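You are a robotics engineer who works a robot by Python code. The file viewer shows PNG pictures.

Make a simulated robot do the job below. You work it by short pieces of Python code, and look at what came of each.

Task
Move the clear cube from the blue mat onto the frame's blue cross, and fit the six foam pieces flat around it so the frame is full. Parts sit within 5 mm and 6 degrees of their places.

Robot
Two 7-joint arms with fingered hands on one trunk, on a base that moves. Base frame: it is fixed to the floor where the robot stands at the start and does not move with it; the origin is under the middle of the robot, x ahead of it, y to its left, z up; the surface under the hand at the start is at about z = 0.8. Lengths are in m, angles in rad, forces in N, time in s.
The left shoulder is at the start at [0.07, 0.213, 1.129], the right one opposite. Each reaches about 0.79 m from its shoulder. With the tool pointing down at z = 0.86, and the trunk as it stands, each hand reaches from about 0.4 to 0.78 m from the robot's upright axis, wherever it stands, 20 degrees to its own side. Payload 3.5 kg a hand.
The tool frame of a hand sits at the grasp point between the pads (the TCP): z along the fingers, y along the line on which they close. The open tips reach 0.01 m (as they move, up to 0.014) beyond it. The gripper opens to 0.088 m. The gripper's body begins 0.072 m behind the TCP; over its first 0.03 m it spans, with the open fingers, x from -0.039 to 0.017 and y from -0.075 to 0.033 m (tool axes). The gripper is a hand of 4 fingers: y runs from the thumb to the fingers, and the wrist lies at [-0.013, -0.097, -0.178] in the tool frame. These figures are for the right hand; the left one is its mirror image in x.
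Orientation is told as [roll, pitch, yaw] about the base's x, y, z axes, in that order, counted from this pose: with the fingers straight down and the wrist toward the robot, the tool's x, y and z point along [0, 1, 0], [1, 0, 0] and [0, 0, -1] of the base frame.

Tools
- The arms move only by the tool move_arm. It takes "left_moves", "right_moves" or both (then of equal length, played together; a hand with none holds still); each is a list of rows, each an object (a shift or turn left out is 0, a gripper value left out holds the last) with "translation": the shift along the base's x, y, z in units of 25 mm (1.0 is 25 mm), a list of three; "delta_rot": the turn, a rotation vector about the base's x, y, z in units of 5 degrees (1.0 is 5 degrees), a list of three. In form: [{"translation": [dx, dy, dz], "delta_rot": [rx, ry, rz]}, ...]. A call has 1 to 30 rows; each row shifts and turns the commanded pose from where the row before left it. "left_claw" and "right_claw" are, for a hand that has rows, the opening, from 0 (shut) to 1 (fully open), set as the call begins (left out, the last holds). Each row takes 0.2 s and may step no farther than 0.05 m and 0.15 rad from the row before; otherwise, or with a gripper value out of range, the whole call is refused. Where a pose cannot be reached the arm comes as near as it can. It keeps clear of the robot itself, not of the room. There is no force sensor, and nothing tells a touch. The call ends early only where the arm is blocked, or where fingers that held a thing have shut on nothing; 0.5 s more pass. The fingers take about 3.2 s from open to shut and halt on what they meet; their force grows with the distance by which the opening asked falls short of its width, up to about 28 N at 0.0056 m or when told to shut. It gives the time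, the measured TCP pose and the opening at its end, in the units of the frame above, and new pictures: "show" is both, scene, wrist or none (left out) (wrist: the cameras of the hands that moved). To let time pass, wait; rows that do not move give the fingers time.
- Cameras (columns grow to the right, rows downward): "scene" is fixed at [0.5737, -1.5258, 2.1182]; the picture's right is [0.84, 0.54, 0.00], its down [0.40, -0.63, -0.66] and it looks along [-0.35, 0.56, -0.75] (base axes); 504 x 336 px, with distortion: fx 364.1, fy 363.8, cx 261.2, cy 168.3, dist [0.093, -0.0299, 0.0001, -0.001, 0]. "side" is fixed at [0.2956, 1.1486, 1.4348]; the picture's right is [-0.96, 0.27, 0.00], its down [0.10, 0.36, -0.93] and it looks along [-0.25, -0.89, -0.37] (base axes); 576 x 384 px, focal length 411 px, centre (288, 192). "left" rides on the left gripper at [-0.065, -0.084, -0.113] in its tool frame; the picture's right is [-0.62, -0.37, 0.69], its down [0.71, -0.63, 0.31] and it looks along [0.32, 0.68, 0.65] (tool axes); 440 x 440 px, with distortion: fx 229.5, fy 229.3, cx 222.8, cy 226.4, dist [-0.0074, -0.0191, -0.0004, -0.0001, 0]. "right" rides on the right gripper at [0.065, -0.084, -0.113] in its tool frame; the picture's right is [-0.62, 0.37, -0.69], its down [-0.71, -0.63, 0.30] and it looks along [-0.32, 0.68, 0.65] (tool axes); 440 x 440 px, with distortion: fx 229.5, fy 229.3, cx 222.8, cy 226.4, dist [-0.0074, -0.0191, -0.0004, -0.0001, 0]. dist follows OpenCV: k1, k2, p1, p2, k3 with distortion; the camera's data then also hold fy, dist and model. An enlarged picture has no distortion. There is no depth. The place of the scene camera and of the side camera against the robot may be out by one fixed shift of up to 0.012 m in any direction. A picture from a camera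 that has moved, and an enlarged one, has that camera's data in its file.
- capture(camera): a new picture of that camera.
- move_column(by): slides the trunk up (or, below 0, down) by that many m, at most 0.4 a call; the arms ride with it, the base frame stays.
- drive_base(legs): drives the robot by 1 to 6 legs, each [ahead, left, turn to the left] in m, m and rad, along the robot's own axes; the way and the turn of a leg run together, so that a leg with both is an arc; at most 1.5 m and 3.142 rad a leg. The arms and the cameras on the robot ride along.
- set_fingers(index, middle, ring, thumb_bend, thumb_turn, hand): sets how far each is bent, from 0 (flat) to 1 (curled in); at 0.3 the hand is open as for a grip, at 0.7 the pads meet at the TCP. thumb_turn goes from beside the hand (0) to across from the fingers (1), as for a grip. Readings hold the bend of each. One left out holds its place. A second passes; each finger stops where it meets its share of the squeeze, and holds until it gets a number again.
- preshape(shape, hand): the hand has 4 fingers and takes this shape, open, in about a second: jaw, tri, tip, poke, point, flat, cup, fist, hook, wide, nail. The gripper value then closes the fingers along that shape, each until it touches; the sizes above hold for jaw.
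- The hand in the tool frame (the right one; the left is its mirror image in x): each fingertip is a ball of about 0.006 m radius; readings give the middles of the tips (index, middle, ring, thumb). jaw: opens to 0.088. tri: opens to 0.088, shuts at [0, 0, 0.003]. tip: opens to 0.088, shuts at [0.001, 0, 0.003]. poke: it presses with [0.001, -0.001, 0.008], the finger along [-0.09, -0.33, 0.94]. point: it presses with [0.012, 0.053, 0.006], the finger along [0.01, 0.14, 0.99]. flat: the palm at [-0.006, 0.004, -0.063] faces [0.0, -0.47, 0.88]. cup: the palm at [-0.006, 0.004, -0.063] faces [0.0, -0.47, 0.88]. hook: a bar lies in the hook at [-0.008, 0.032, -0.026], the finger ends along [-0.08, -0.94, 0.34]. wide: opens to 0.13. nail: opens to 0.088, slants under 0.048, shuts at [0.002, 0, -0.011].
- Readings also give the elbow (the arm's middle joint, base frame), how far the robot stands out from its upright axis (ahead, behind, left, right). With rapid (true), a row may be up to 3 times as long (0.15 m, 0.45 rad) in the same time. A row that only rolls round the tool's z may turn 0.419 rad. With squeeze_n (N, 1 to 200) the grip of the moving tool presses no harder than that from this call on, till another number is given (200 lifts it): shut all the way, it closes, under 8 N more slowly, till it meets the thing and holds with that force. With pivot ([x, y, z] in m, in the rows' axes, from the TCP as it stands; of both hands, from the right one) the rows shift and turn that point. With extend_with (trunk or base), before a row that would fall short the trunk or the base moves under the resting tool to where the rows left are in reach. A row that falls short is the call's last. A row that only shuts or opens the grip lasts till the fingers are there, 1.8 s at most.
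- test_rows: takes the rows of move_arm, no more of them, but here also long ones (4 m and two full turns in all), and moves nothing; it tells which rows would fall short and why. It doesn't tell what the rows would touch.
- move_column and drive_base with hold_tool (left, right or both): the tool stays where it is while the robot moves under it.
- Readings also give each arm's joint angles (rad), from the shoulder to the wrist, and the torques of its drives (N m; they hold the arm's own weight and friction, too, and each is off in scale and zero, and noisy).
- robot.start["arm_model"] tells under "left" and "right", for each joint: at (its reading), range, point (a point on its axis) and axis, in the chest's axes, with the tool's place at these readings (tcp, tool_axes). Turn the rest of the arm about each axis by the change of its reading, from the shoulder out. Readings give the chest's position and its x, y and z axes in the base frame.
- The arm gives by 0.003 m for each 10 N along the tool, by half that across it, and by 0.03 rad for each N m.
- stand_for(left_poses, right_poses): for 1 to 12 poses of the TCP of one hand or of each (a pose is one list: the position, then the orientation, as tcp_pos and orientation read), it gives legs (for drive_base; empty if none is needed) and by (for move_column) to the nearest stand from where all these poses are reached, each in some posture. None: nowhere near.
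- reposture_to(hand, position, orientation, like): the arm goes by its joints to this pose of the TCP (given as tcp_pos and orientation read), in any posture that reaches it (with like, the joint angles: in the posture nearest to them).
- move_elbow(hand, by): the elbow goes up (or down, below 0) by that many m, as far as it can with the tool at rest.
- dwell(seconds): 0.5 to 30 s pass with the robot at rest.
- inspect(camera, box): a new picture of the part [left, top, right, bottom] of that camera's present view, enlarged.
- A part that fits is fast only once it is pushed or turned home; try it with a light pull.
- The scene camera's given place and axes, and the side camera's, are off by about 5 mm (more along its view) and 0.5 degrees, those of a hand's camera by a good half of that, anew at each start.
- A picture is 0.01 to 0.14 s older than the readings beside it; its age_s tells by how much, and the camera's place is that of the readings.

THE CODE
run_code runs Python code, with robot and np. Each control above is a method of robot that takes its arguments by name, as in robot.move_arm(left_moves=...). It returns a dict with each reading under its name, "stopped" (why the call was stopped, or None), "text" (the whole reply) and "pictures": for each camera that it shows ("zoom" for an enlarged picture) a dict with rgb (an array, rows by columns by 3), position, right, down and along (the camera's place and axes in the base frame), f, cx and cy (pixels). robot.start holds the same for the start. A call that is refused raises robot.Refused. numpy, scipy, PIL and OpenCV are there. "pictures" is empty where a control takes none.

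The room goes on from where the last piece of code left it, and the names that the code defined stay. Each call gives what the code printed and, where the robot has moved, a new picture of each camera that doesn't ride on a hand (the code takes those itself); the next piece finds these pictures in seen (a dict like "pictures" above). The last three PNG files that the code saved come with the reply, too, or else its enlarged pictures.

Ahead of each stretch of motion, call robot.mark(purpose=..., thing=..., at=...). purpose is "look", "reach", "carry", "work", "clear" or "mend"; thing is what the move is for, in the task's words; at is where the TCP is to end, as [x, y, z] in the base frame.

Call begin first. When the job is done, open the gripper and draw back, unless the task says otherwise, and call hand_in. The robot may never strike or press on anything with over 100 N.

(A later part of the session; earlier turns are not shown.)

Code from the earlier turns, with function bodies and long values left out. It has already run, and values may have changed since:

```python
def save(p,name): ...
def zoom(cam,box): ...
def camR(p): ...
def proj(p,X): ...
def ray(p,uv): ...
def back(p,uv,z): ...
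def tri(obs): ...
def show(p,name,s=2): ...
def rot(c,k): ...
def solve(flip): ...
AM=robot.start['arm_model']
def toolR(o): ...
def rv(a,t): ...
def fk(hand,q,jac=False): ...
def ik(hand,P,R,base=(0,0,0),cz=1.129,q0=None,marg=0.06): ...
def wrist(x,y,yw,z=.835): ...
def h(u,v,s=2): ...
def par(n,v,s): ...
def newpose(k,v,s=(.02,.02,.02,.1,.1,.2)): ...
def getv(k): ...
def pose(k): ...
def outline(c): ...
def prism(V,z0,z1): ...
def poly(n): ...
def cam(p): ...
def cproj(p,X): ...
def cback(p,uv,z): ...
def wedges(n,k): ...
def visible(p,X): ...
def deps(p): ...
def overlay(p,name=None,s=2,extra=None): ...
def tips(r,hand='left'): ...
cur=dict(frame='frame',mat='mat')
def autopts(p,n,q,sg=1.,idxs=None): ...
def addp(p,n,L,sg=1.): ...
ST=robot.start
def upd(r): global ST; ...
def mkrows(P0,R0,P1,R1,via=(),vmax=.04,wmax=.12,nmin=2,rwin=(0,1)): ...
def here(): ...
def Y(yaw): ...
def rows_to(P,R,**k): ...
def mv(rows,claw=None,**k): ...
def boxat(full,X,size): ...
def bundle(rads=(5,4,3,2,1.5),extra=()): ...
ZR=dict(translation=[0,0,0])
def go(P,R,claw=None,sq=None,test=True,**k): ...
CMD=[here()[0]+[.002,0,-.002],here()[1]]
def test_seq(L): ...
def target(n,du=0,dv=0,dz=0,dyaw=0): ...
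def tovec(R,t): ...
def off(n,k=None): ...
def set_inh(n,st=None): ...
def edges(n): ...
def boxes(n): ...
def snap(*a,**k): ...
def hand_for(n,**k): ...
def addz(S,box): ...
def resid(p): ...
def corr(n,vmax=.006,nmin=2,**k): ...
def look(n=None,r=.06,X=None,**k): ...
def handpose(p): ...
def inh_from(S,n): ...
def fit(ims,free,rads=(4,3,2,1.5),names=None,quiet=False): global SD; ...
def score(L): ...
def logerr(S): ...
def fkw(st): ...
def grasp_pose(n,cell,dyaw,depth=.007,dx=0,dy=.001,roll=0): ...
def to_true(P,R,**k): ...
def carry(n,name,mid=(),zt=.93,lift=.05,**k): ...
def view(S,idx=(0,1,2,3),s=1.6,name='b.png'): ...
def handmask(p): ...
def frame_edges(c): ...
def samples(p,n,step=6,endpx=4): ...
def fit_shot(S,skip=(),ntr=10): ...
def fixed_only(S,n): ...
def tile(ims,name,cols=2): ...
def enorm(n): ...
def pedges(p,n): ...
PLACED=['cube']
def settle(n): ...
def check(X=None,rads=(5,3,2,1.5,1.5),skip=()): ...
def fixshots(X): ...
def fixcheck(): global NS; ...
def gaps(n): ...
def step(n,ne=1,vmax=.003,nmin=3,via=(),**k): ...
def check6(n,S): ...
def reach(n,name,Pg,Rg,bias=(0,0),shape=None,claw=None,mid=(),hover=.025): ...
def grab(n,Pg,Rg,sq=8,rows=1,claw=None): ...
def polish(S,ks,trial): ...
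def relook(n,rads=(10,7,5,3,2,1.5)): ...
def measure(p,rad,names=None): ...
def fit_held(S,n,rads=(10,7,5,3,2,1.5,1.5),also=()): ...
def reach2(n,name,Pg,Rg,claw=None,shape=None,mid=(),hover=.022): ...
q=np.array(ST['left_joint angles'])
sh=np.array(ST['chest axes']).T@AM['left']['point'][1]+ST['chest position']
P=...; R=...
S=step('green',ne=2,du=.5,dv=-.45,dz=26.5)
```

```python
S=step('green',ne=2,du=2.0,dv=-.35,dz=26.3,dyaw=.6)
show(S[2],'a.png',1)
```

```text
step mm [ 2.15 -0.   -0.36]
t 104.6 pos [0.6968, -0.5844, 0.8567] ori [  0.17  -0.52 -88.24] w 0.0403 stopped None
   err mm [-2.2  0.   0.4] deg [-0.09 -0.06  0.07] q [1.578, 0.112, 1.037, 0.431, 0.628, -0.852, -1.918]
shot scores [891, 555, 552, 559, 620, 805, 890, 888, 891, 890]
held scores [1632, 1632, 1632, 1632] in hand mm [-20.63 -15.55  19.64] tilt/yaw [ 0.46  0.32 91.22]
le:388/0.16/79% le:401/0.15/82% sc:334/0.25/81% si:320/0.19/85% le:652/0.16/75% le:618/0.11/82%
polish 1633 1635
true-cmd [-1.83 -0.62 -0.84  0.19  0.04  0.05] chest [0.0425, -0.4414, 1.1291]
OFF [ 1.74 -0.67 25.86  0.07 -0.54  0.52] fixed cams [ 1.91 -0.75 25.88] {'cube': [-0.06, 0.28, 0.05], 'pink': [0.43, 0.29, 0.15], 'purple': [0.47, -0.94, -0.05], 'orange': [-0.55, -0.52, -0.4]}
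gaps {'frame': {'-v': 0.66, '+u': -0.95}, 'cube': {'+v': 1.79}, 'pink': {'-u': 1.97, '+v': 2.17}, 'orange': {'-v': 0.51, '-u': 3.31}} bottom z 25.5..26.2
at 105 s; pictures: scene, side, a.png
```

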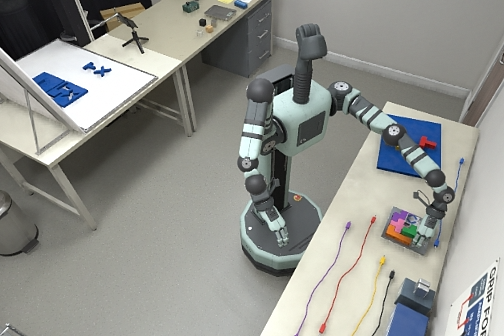

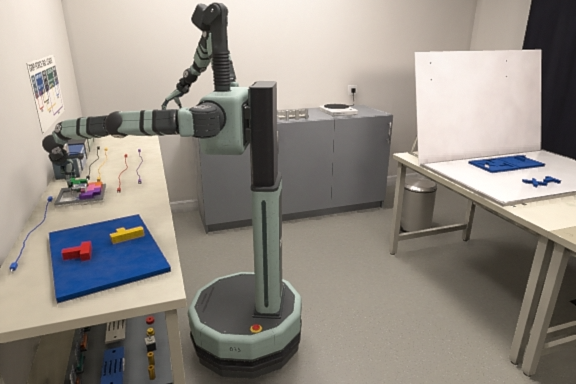

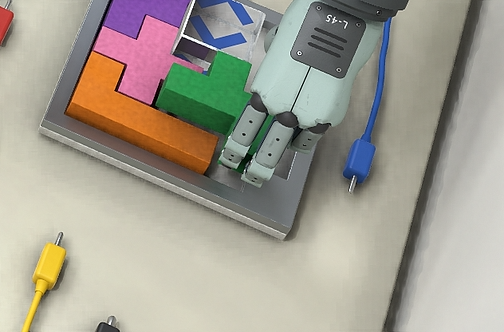

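```python
def col(by):
    z0=ST['chest position'][2];upd(robot.move_column(by=float(by)));print('chest dz',round(ST['chest position'][2]-z0,4),ST['left_joint angles']);CMD[0]=CMD[0]+[0,0,by]
col(-.014)
S=relook('green');view(S,(4,2),1.5)
```

```text
t 105.5 pos [0.6991, -0.5843, 0.8418] ori [  0.23  -0.52 -88.24] w 0.0403 stopped None
chest dz -0.0152 [1.571, 0.098, 1.038, 0.4, 0.641, -0.864, -1.93]
shot scores [924, 924, 924, 924, 706, 829, 924, 924, 924, 924]
held scores [1620, 1620, 1620, 1620] in hand mm [-19.72 -16.23  19.77] tilt/yaw [ 0.47  0.17 89.86]
le:367/0.09/83% le:372/0.15/81% sc:301/0.23/81% si:306/0.20/84% le:593/0.10/80% le:546/0.08/88%
polish 1633 1633
true-cmd [-1.15 -0.53 -0.59  0.12  0.01  0.14] chest [0.0408, -0.4422, 1.1139]
OFF [ 3.33 -0.   11.96 -0.14 -0.59 -0.75] fixed cams [ 3.46 -0.11 11.93] {'cube': [-0.06, 0.19, 0.05], 'pink': [0.38, 0.23, 0.27], 'purple': [0.38, -0.99, 0.1], 'orange': [-0.56, -0.54, -0.52]}
gaps {'frame': {'-v': 0.88, '+u': -2.05}, 'cube': {'+v': 0.86}, 'pink': {'-u': 3.58, '+v': 0.73}, 'orange': {'-v': 1.94, '-u': 4.51}} bottom z 11.5..12.4
at 106 s; pictures: scene, side, b.png
```

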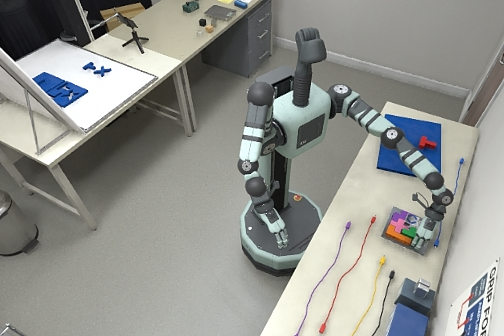

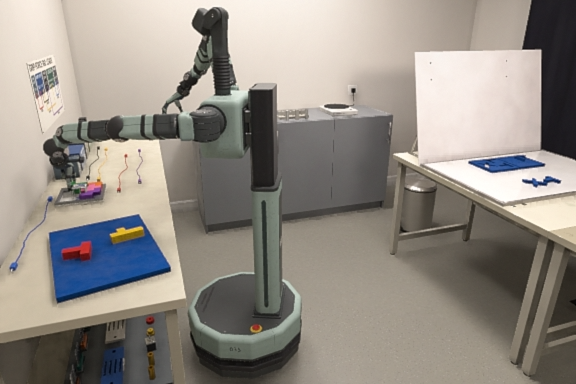

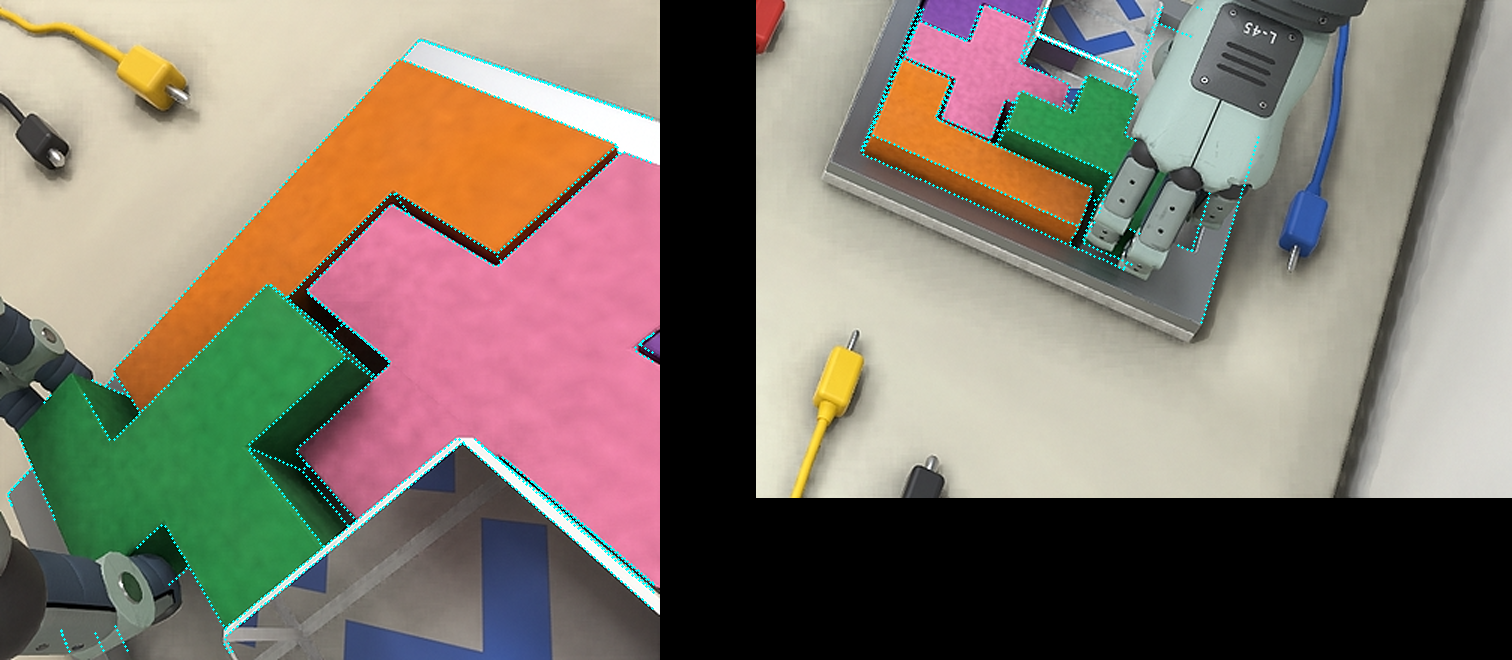

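```python
S=step('green',ne=3,du=0.05,dv=.15,dz=11,dyaw=-.5)
show(S[2],'a.png',1)
```

```text
step mm [-2.74 -0.03 -1.19]
t 106.5 pos [0.6945, -0.5842, 0.8409] ori [ -0.46  -0.17 -88.18] w 0.0403 stopped None
   err mm [-1.8  0.3 -0.2] deg [ 0.18  0.13 -0.23] q [1.571, 0.096, 1.031, 0.4, 0.644, -0.874, -1.923]
shot scores [946, 533, 507, 533, 702, 944, 946, 880, 946, 946]
held scores [1710, 1710, 1710, 1710] in hand mm [-19.71 -16.13  19.79] tilt/yaw [ 0.45 -0.04 89.79]
le:373/0.12/85% le:365/0.13/86% sc:297/0.23/82% si:298/0.19/85% le:578/0.07/86% le:536/0.07/90%
polish 1711 1712
true-cmd [-1.54 -0.65 -0.99  0.41  0.4  -0.28] chest [0.0411, -0.4427, 1.1139]
OFF [-0.06  0.04 10.74  0.03  0.27 -0.89] fixed cams [ 0.01 -0.06 10.66] {'cube': [-0.03, 0.14, 0.05], 'pink': [0.28, 0.17, 0.3], 'purple': [0.47, -1.06, 0.0], 'orange': [-0.6, -0.57, -0.53]}
gaps {'frame': {'-v': 0.83, '+u': 1.37}, 'cube': {'+v': 0.72}, 'pink': {'-u': 0.25, '+v': 0.52}, 'orange': {'-v': 1.97, '-u': 1.07}} bottom z 10.6..10.9
at 107 s; pictures: scene, side, a.png
```

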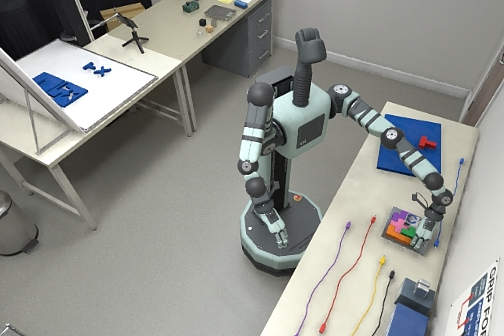

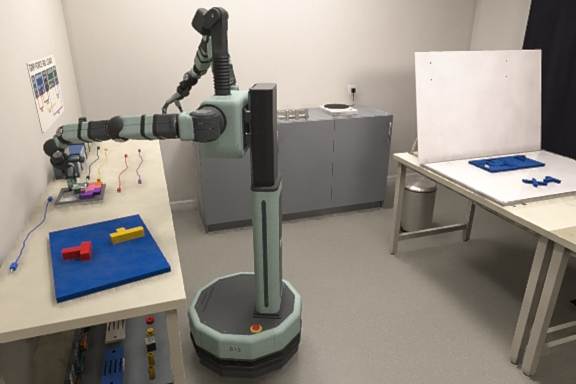

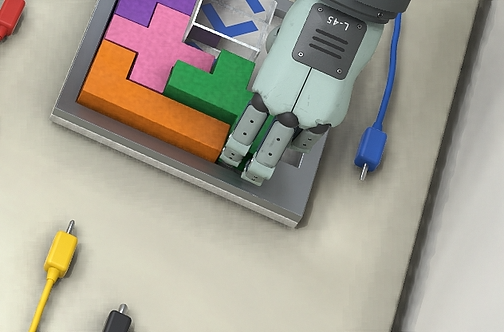

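```python
col(-.0105)
S=relook('green');view(S,(4,2),1.5)
```

```text
t 107.4 pos [0.6949, -0.5834, 0.8305] ori [ -0.46  -0.29 -88.18] w 0.0403 stopped None
chest dz -0.0101 [1.576, 0.106, 1.021, 0.426, 0.623, -0.869, -1.902]
shot scores [1081, 289, 1080, 598, 702, 957, 853, 767, 1081, 1081]
held scores [1796, 1796, 1796, 1675] in hand mm [-19.74 -16.04  19.78] tilt/yaw [ 0.36 -0.22 89.8 ]
le:405/0.14/93% le:380/0.12/83% sc:275/0.26/81% si:302/0.16/87% le:622/0.09/88% le:523/0.06/93%
polish 1796 1798
true-cmd [-1.11  0.22 -0.64  0.26  0.32 -0.24] chest [0.042, -0.4428, 1.1038]
OFF [ 0.4   0.75  0.53 -0.3   0.28 -0.84] fixed cams [0.24 0.6  0.53] {'cube': [-0.05, 0.23, 0.07], 'pink': [0.34, 0.38, 0.48], 'purple': [0.45, -0.88, 0.11], 'orange': [-0.59, -0.62, -0.63]}
gaps {'frame': {'-v': 1.56, '+u': 0.91}, 'cube': {'+v': 0.12}, 'pink': {'-u': 0.55, '+v': 0.09}, 'orange': {'-v': 2.83, '-u': 1.57}} bottom z 0.3..0.8
at 107 s; pictures: scene, side, b.png
```

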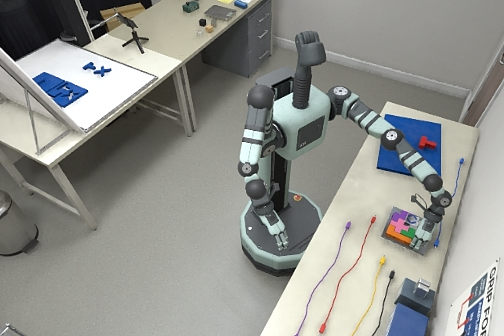

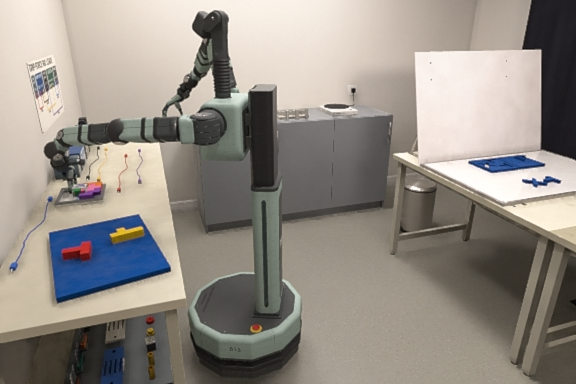

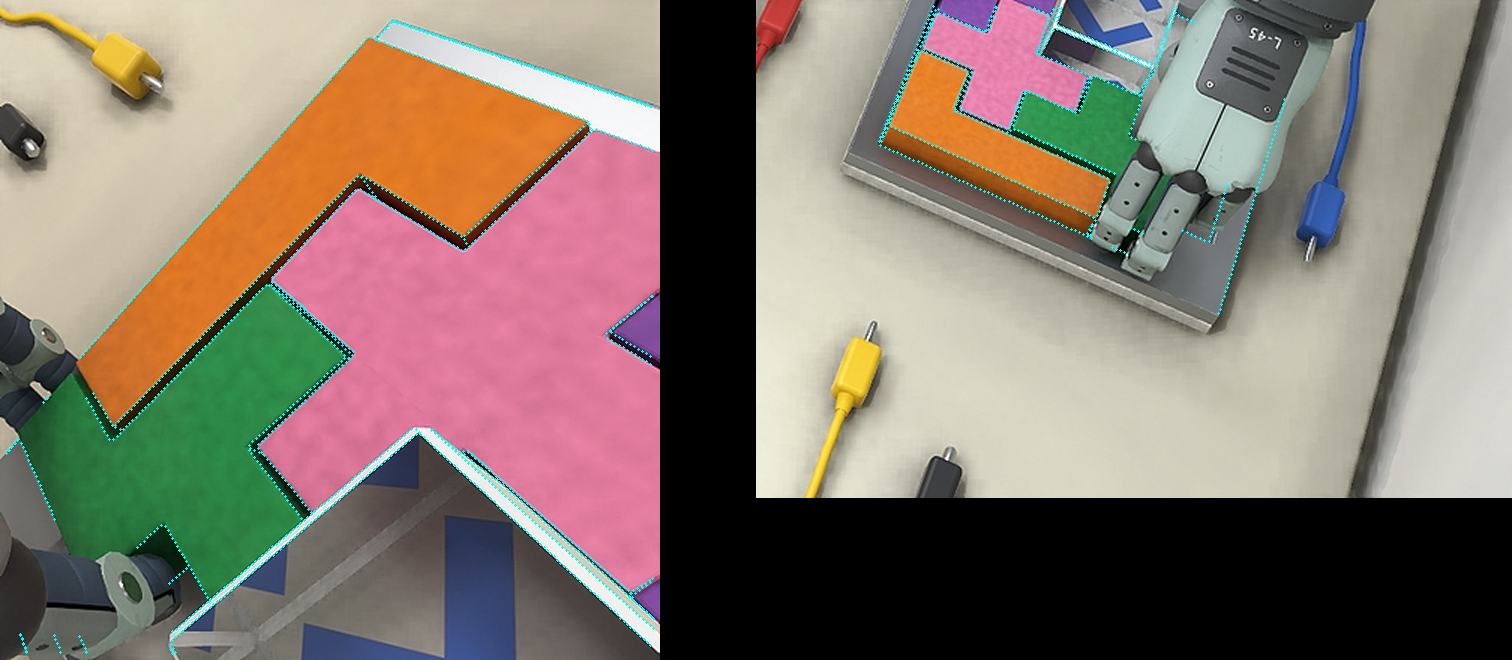

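```python
S=step('green',ne=3,du=-.5,dv=-.8,dz=0,dyaw=-.2)
show(S[2],'a.png',1)
```

```text
step mm [-0.59 -0.92 -0.41]
t 108.2 pos [0.695, -0.5853, 0.8295] ori [ -0.69  -0.06 -87.72] w 0.0406 stopped None
   err mm [-0.7  0.1 -0.7] deg [-0.02  0.55 -0.3 ] q [1.578, 0.11, 1.035, 0.438, 0.634, -0.852, -1.902]
shot scores [879, 323, 309, 433, 630, 536, 684, 865, 819, 879]
held scores [1594, 1594, 1542, 1542] in hand mm [-20.41 -15.66  19.85] tilt/yaw [ 0.41 -0.32 90.84]
le:360/0.12/90% le:345/0.14/85% sc:269/0.31/73% si:297/0.17/83% le:559/0.10/86% le:484/0.07/94%
polish 1593 1615
true-cmd [-1.43 -0.03 -0.49  0.01  0.55 -0.35] chest [0.0422, -0.4429, 1.1038]
OFF [-1.37 -0.89  0.24 -0.33  0.27  0.63] fixed cams [-1.42 -0.93  0.14] {'cube': [-0.09, 0.29, 0.03], 'pink': [0.11, 0.16, -0.13], 'purple': [0.19, -0.92, 0.13], 'orange': [-0.63, -0.57, -0.67]}
gaps {'frame': {'-v': 0.45, '+u': 2.09}, 'cube': {'+v': 2.0}, 'pink': {'-u': -0.94, '+v': 2.1}, 'orange': {'-v': 0.27, '-u': 0.28}} bottom z -0.0..0.5
at 108 s; pictures: scene, side, a.png
```

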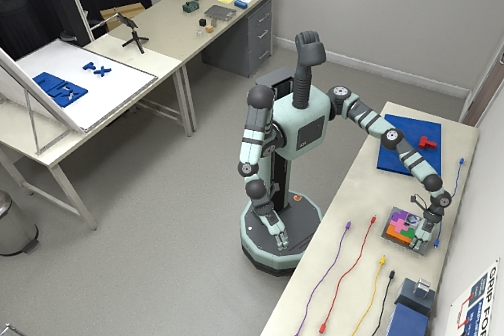

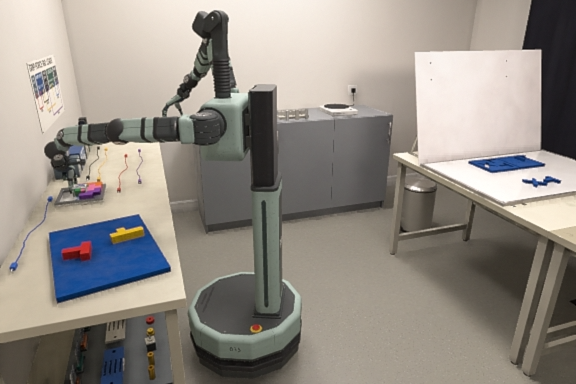

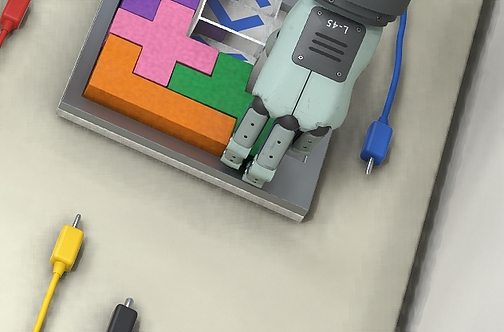

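```python
robot.mark(purpose="clear",thing="green foam piece",at=(here()[0]+[0,0,.07]).tolist())
mv([ZR],claw=.68);print(ST['left_fingertips'])
PLACED.append('green');S=check(skip=['green','pink']);polish(S,[cur[m] for m in PLACED],[cur['pink'],cur['purple'],cur['green']]);print({m:off(m)[[0,1,5]].tolist() for m in PLACED});check6('green',S);view(S,(4,2),s=1.5)
```

```text
t 109.8 pos [0.6951, -0.5851, 0.8295] ori [ -0.69  -0.06 -87.72] w 0.0596 stopped None
[[-0.0083, 0.0342, 0.0032], [0.0064, 0.0359, 0.0044], [0.0208, -0.0068, -0.0475], [-0.0007, -0.0372, 0.0031]]
shot scores [914, 226, 914, 914, 548, 912, 659, 854, 914, 914]
le:366/0.12/90% le:357/0.13/85% sc:277/0.28/73% si:302/0.18/81% le:568/0.10/88% le:497/0.07/94%
cube [-0.11  0.25 -0.3   0.    0.    0.05]
pink [ 0.11  0.08 -0.31  0.    0.   -0.13]
purple [ 0.17 -0.97 -0.39  0.    0.    0.14]
orange [-0.61 -0.58 -0.35  0.    0.   -0.64]
green [-1.95 -0.61 -0.33  0.    0.    0.28]
le:412/0.12/86% le:375/0.12/86% sc:279/0.29/73% si:293/0.17/86% le:627/0.10/86% le:533/0.07/94%
polish 1681 1803
{'cube': [-0.07, 0.22, 0.02], 'pink': [-0.84, 0.11, -0.15], 'purple': [0.21, -0.98, 0.12], 'orange': [-0.62, -0.57, -0.68], 'green': [-0.95, -0.54, 0.32]}
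le:163/0.11/84% le:46/0.15/73% sc:37/0.84/37% si:11/0.43/54% le:111/0.10/85% le:102/0.10/87%
6dof [-0.92 -0.56 -0.26 -0.01 -0.07  0.33]
at 110 s; pictures: scene, side, b.png
```

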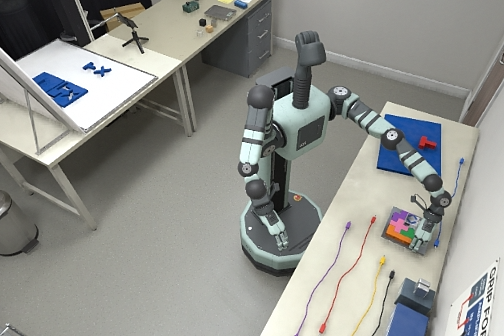

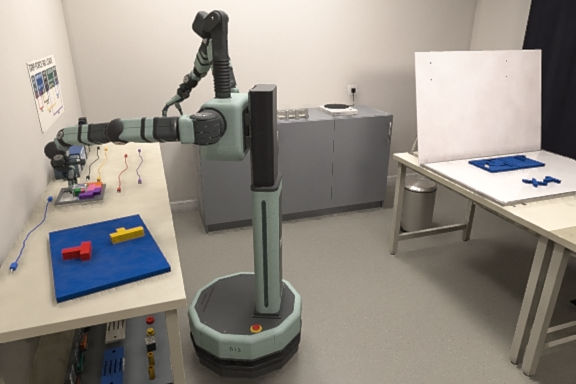

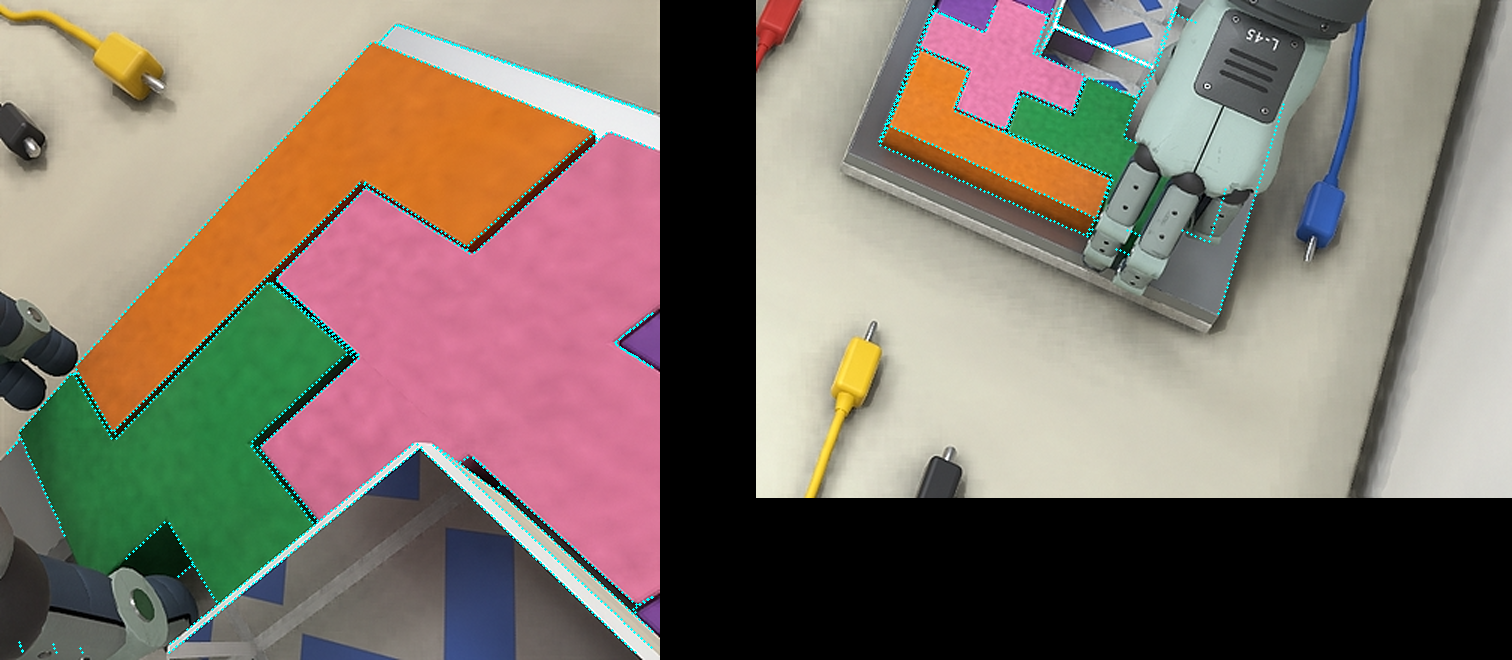

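```python
Pg,Rg=grasp_pose('red',(1,1),0,dx=.002,dy=.001)
S=reach('red','red foam piece',Pg,Rg,bias=(.002,0),shape='tip',mid=[[.64,-.35,.95]],hover=.028)
```

```text
t 115.0 pos [0.5869, -0.0092, 0.8634] ori [-0.34  0.06  5.04] w 0.0596 stopped None
   err mm [ 0.7  0.  -1.1] deg [-0.35  0.03 -0.26] q [1.925, 1.897, 1.342, 1.733, 1.058, 0.255, -1.379]
t 115.9 pos [0.5868, -0.0091, 0.8634] ori [-0.29 -0.06  5.04] w 0.0816 stopped None
[[-0.001, 0.0474, 0.0015], [0.0069, -0.0038, -0.0374], [0.021, -0.0054, -0.0456], [0.0008, -0.0498, 0.0002]]
shot scores [512, 512, 512, 512]
true-cmd [ 0.42 -0.   -1.65 -0.27 -0.09 -0.23] chest [0.0393, -0.4391, 1.1036]
sc:468/0.18/77% si:167/0.12/87%
cube [ 0.03  0.15 -0.33  0.    0.    0.19]
pink [-0.64 -0.1  -0.33  0.    0.   -0.14]
purple [ 0.42 -0.64 -0.25  0.    0.    0.29]
orange [-0.52 -0.68 -0.31  0.    0.   -0.54]
green [-0.86 -0.78 -0.31  0.    0.    0.25]
at 116 s; pictures: scene, side, b.png
```

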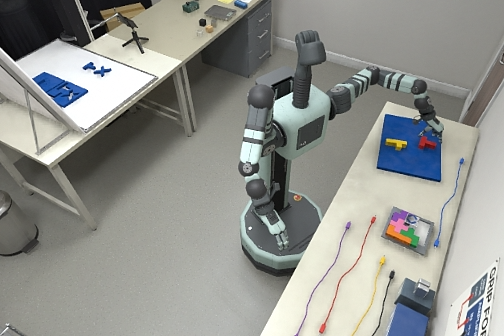

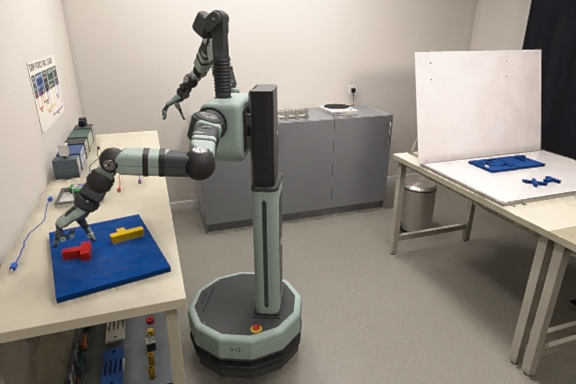

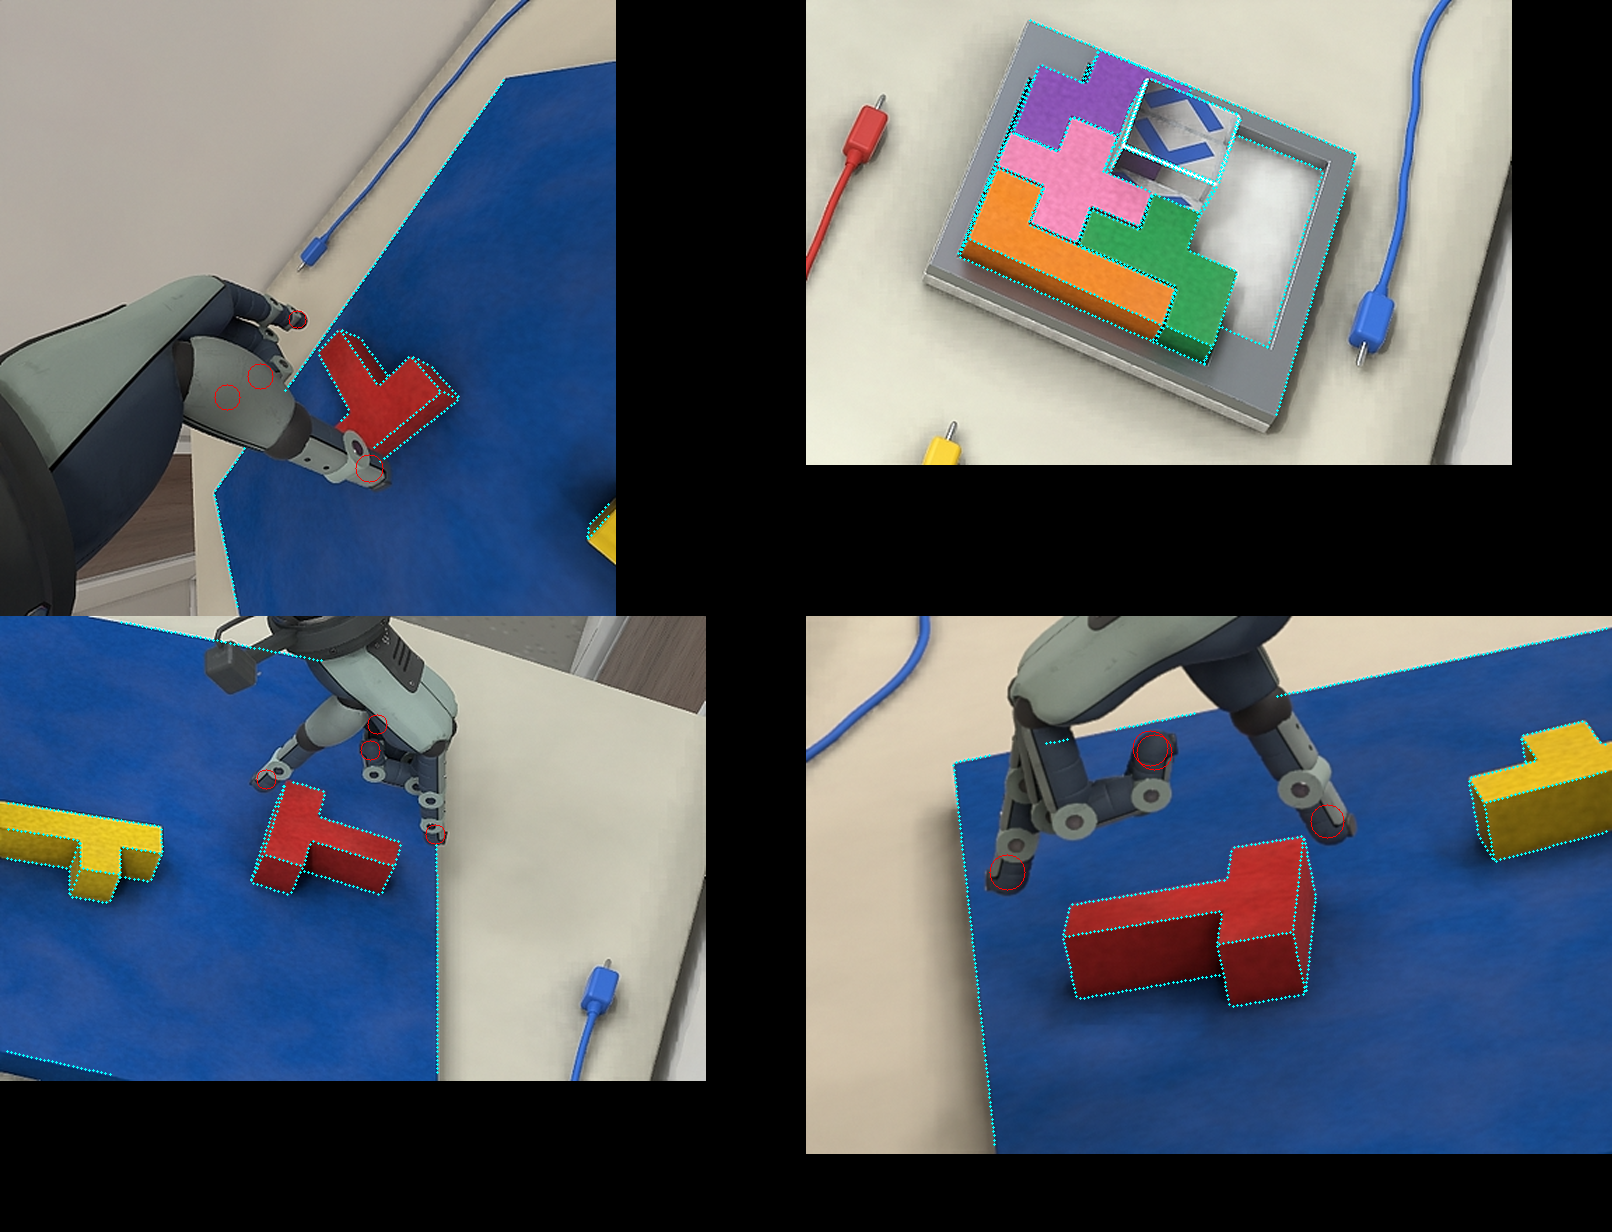

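```python
Sg=grab('red',Pg,Rg,sq=9)
```

```text
t 117.5 pos [0.5866, -0.0099, 0.8373] ori [0.17 0.17 5.5 ] w 0.086 stopped None
   err mm [ 0.8 -0.7 -0.8] deg [-0.11  0.09 -0.03] q [1.908, 1.899, 1.253, 1.731, 0.958, 0.271, -1.384]
t 118.8 pos [0.5866, -0.0098, 0.8374] ori [0.17 0.17 5.61] w 0.0768 stopped None
[[-0.0005, 0.0398, 0.0051], [0.0085, -0.0028, -0.044], [0.0208, -0.0062, -0.0499], [-0.0002, -0.0408, 0.0029]]
shot scores [159, 159, 147, 147, 155, 137, 155, 155, 159, 159]
held scores [740, 740, 740, 740] in hand mm [ -1.87 -11.11  20.35] tilt/yaw [ 0.19 -0.74 -0.26]
true-cmd [ 0.05  0.01 -1.25 -0.11  0.24  0.1 ] chest [0.0393, -0.4391, 1.1036]
at 119 s; pictures: scene, side, b.png
```

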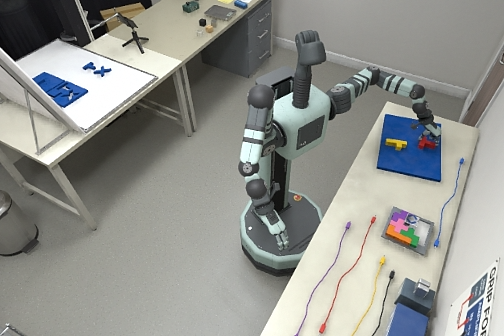

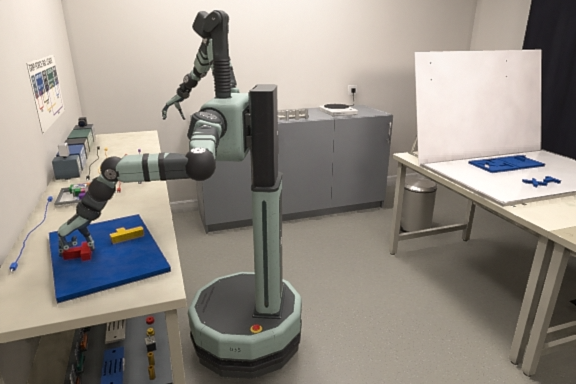

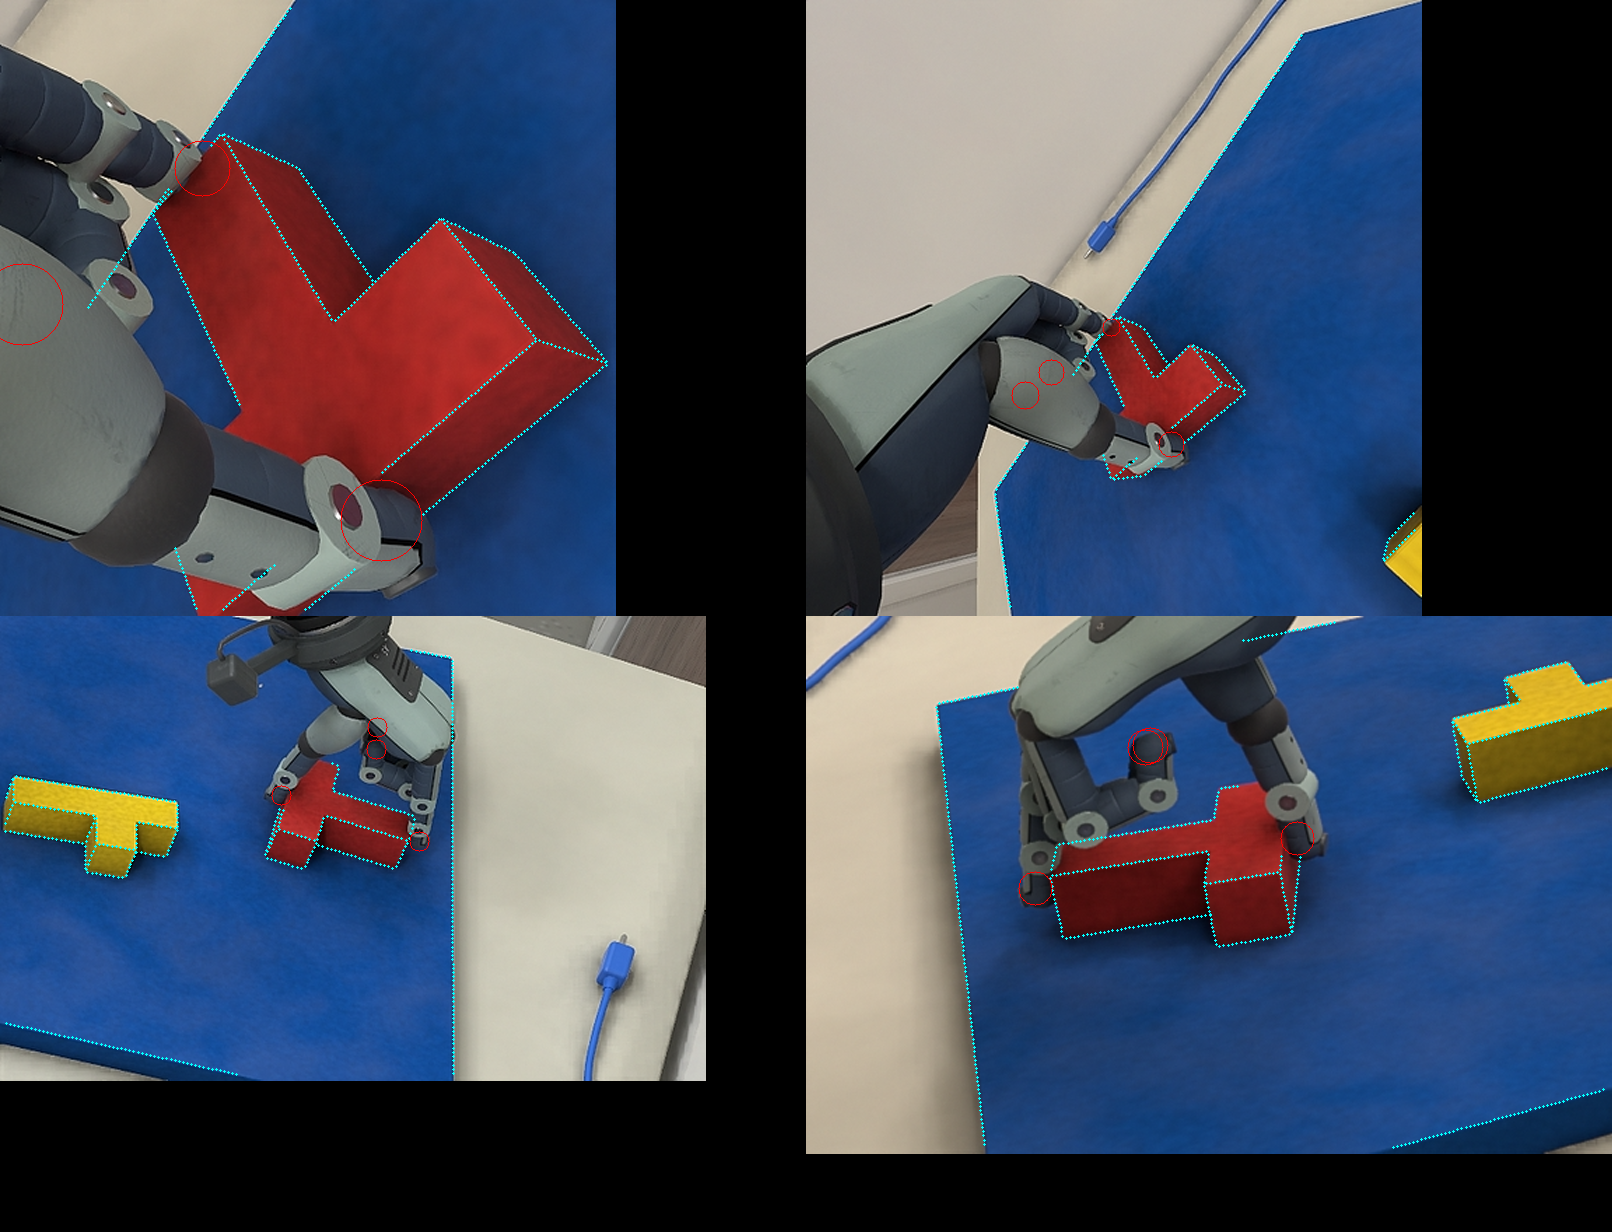

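```python
carry('red','red foam piece',zt=.92,du=6.5,dv=6.5,dz=30)
S=relook('red',rads=(20,14,10,7,5,3,2,1.5));view(S,(0,1,2,3),s=1.4)
```

```text
t 123.8 pos [0.6991, -0.4926, 0.8599] ori [ -0.06   0.86 -87.2 ] w 0.0748 stopped None
   err mm [ 0.4 -0.8 -0.1] deg [ 0.13 -0.12  0.09] q [1.674, 0.454, 1.236, 0.806, 0.871, -0.67, -2.114]
shot scores [934, 934, 934, 934, 933, 933, 932, 934, 934, 933]
held scores [1782, 1782, 1782, 1782] in hand mm [ -2.42 -10.83  19.97] tilt/yaw [-0.3  -1.08 -0.12]
le:547/0.13/85% le:311/0.17/85% sc:504/0.24/75% si:339/0.21/78% le:887/0.18/82% le:342/0.11/88%
polish 1787 1787
true-cmd [-1.08 -0.57 -1.03  0.2   0.06 -0.  ] chest [0.0408, -0.4419, 1.1044]
OFF [ 4.83  5.76 29.39 -0.14  0.53  0.14] fixed cams [ 4.79  5.71 29.8 ] {'cube': [-0.03, 0.17, 0.06], 'pink': [-0.81, -0.11, -0.18], 'purple': [0.29, -0.45, -0.17], 'orange': [-0.59, -0.67, -0.51], 'green': [-0.82, -0.74, 0.3]}
gaps {'frame': {'+u': -3.57, '+v': -4.58}, 'cube': {'-v': 6.37, '-u': 5.78}, 'purple': {'-u': 5.35}} bottom z 29.0..29.7
at 124 s; pictures: scene, side, b.png
```

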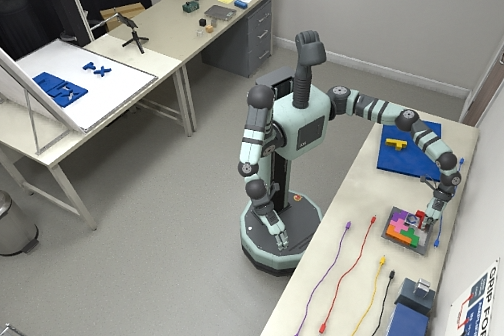

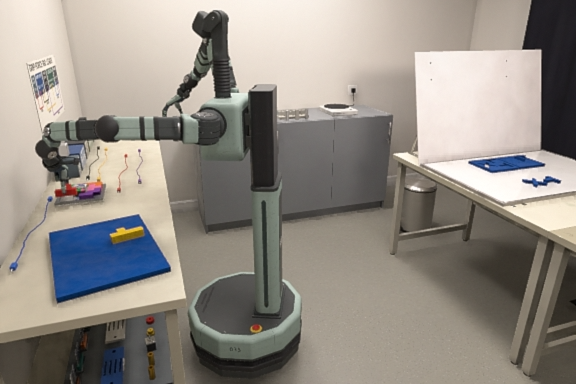

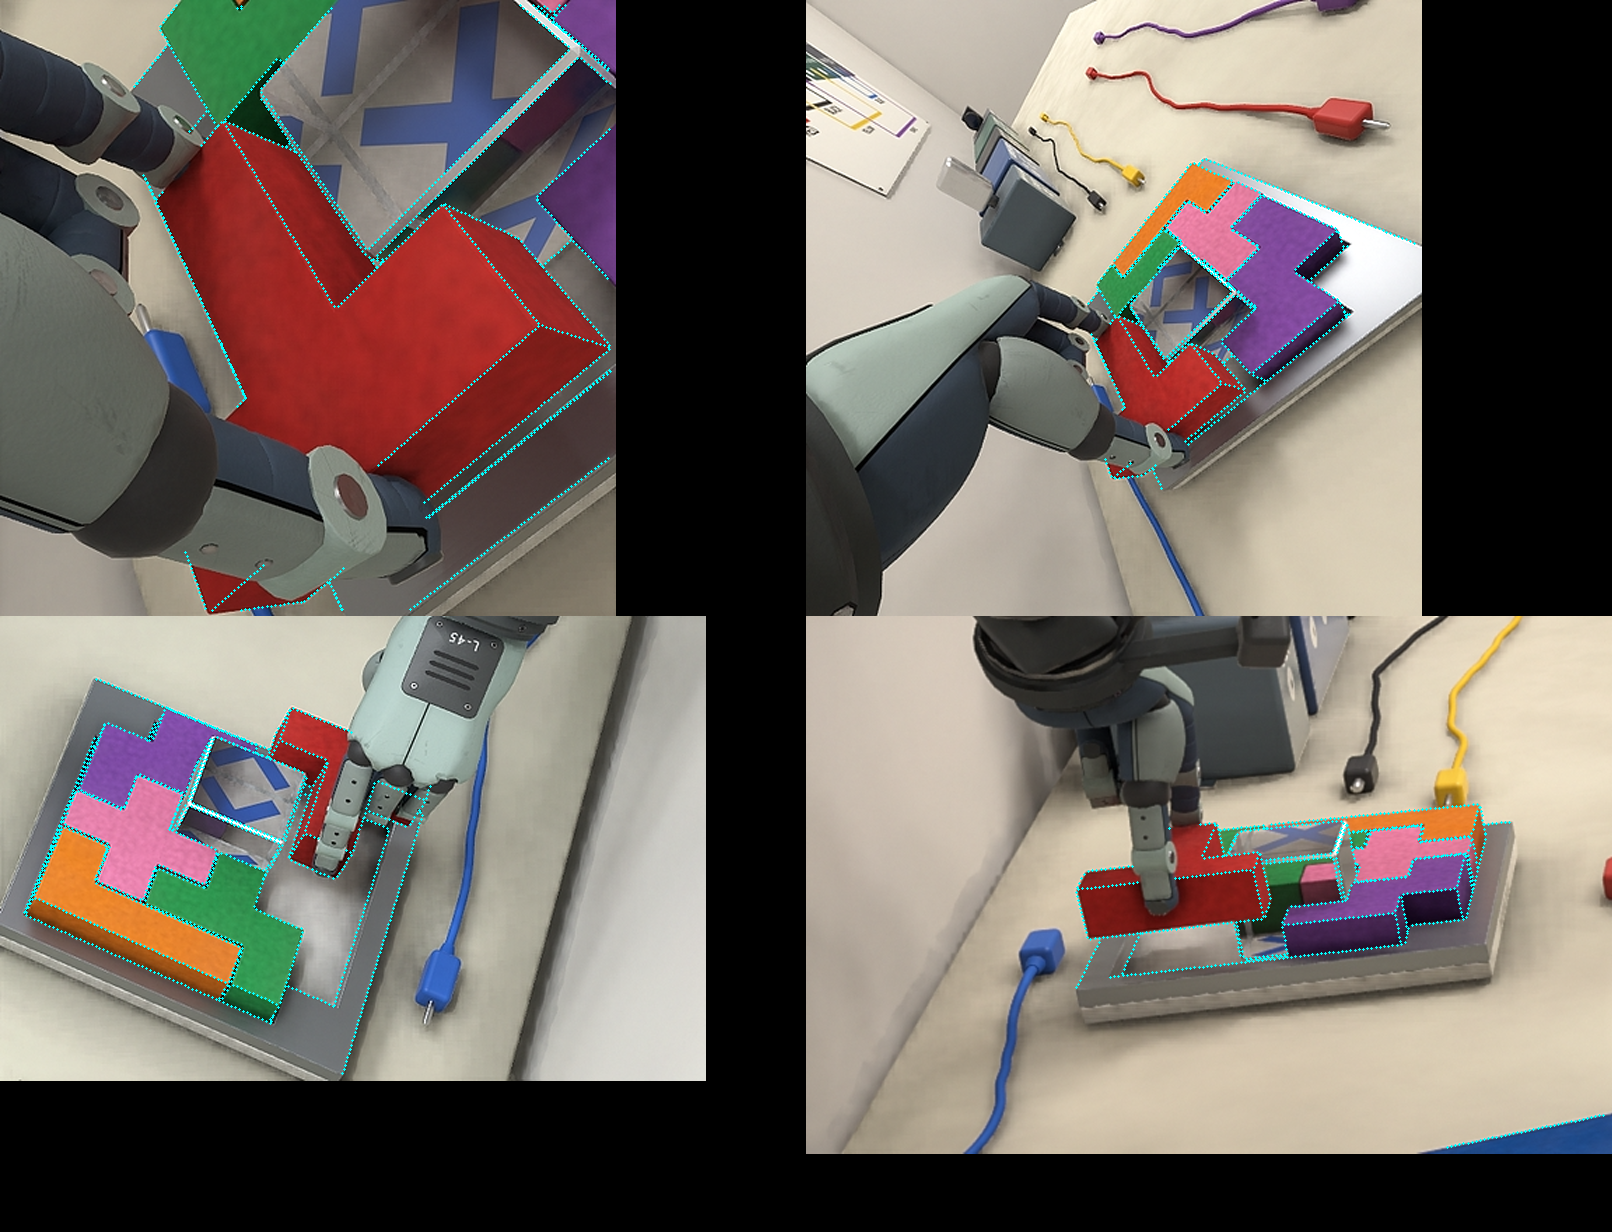

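```python
S=step('red',du=0.1,dv=0.1,dz=11.5,vmax=.004,via=[dict(du=2.5,dv=3,dz=22),dict(du=.2,dv=.2,dz=17)])
view(S,(0,2),1.5)
```

```text
step mm [ -4.7   -5.92 -17.89]
t 125.6 pos [0.6944, -0.4971, 0.841] ori [ -0.17   0.86 -87.2 ] w 0.0748 stopped None
   err mm [ 0.4  0.6 -1.1] deg [-0.04  0.52  0.23] q [1.637, 0.457, 1.248, 0.831, 0.838, -0.634, -2.101]
shot scores [973, 973, 973, 977, 710, 962, 943, 987, 985, 963]
held scores [1732, 1732, 1732, 1732] in hand mm [ -2.42 -10.83  19.9 ] tilt/yaw [-0.32 -1.3  -0.1 ]
le:607/0.13/85% le:323/0.18/79% sc:471/0.25/74% si:354/0.19/80% le:865/0.20/81% le:324/0.16/87%
polish 1738 1740
true-cmd [-1.06  0.47 -0.98  0.09  0.56  0.22] chest [0.0408, -0.4418, 1.1044]
OFF [-0.06  1.1  11.63 -0.3   0.52  0.25] fixed cams [-0.14  0.72 11.8 ] {'cube': [-0.06, 0.37, 0.11], 'pink': [-0.8, -0.08, -0.08], 'purple': [0.11, -0.29, -0.03], 'orange': [-0.51, -0.65, -0.48], 'green': [-0.75, -0.7, 0.38]}
gaps {'frame': {'+u': 1.34, '+v': 0.01}, 'cube': {'-v': 1.45, '-u': 0.91}, 'purple': {'-u': 0.65}} bottom z 11.2..12.0
at 126 s; pictures: scene, side, b.png
```

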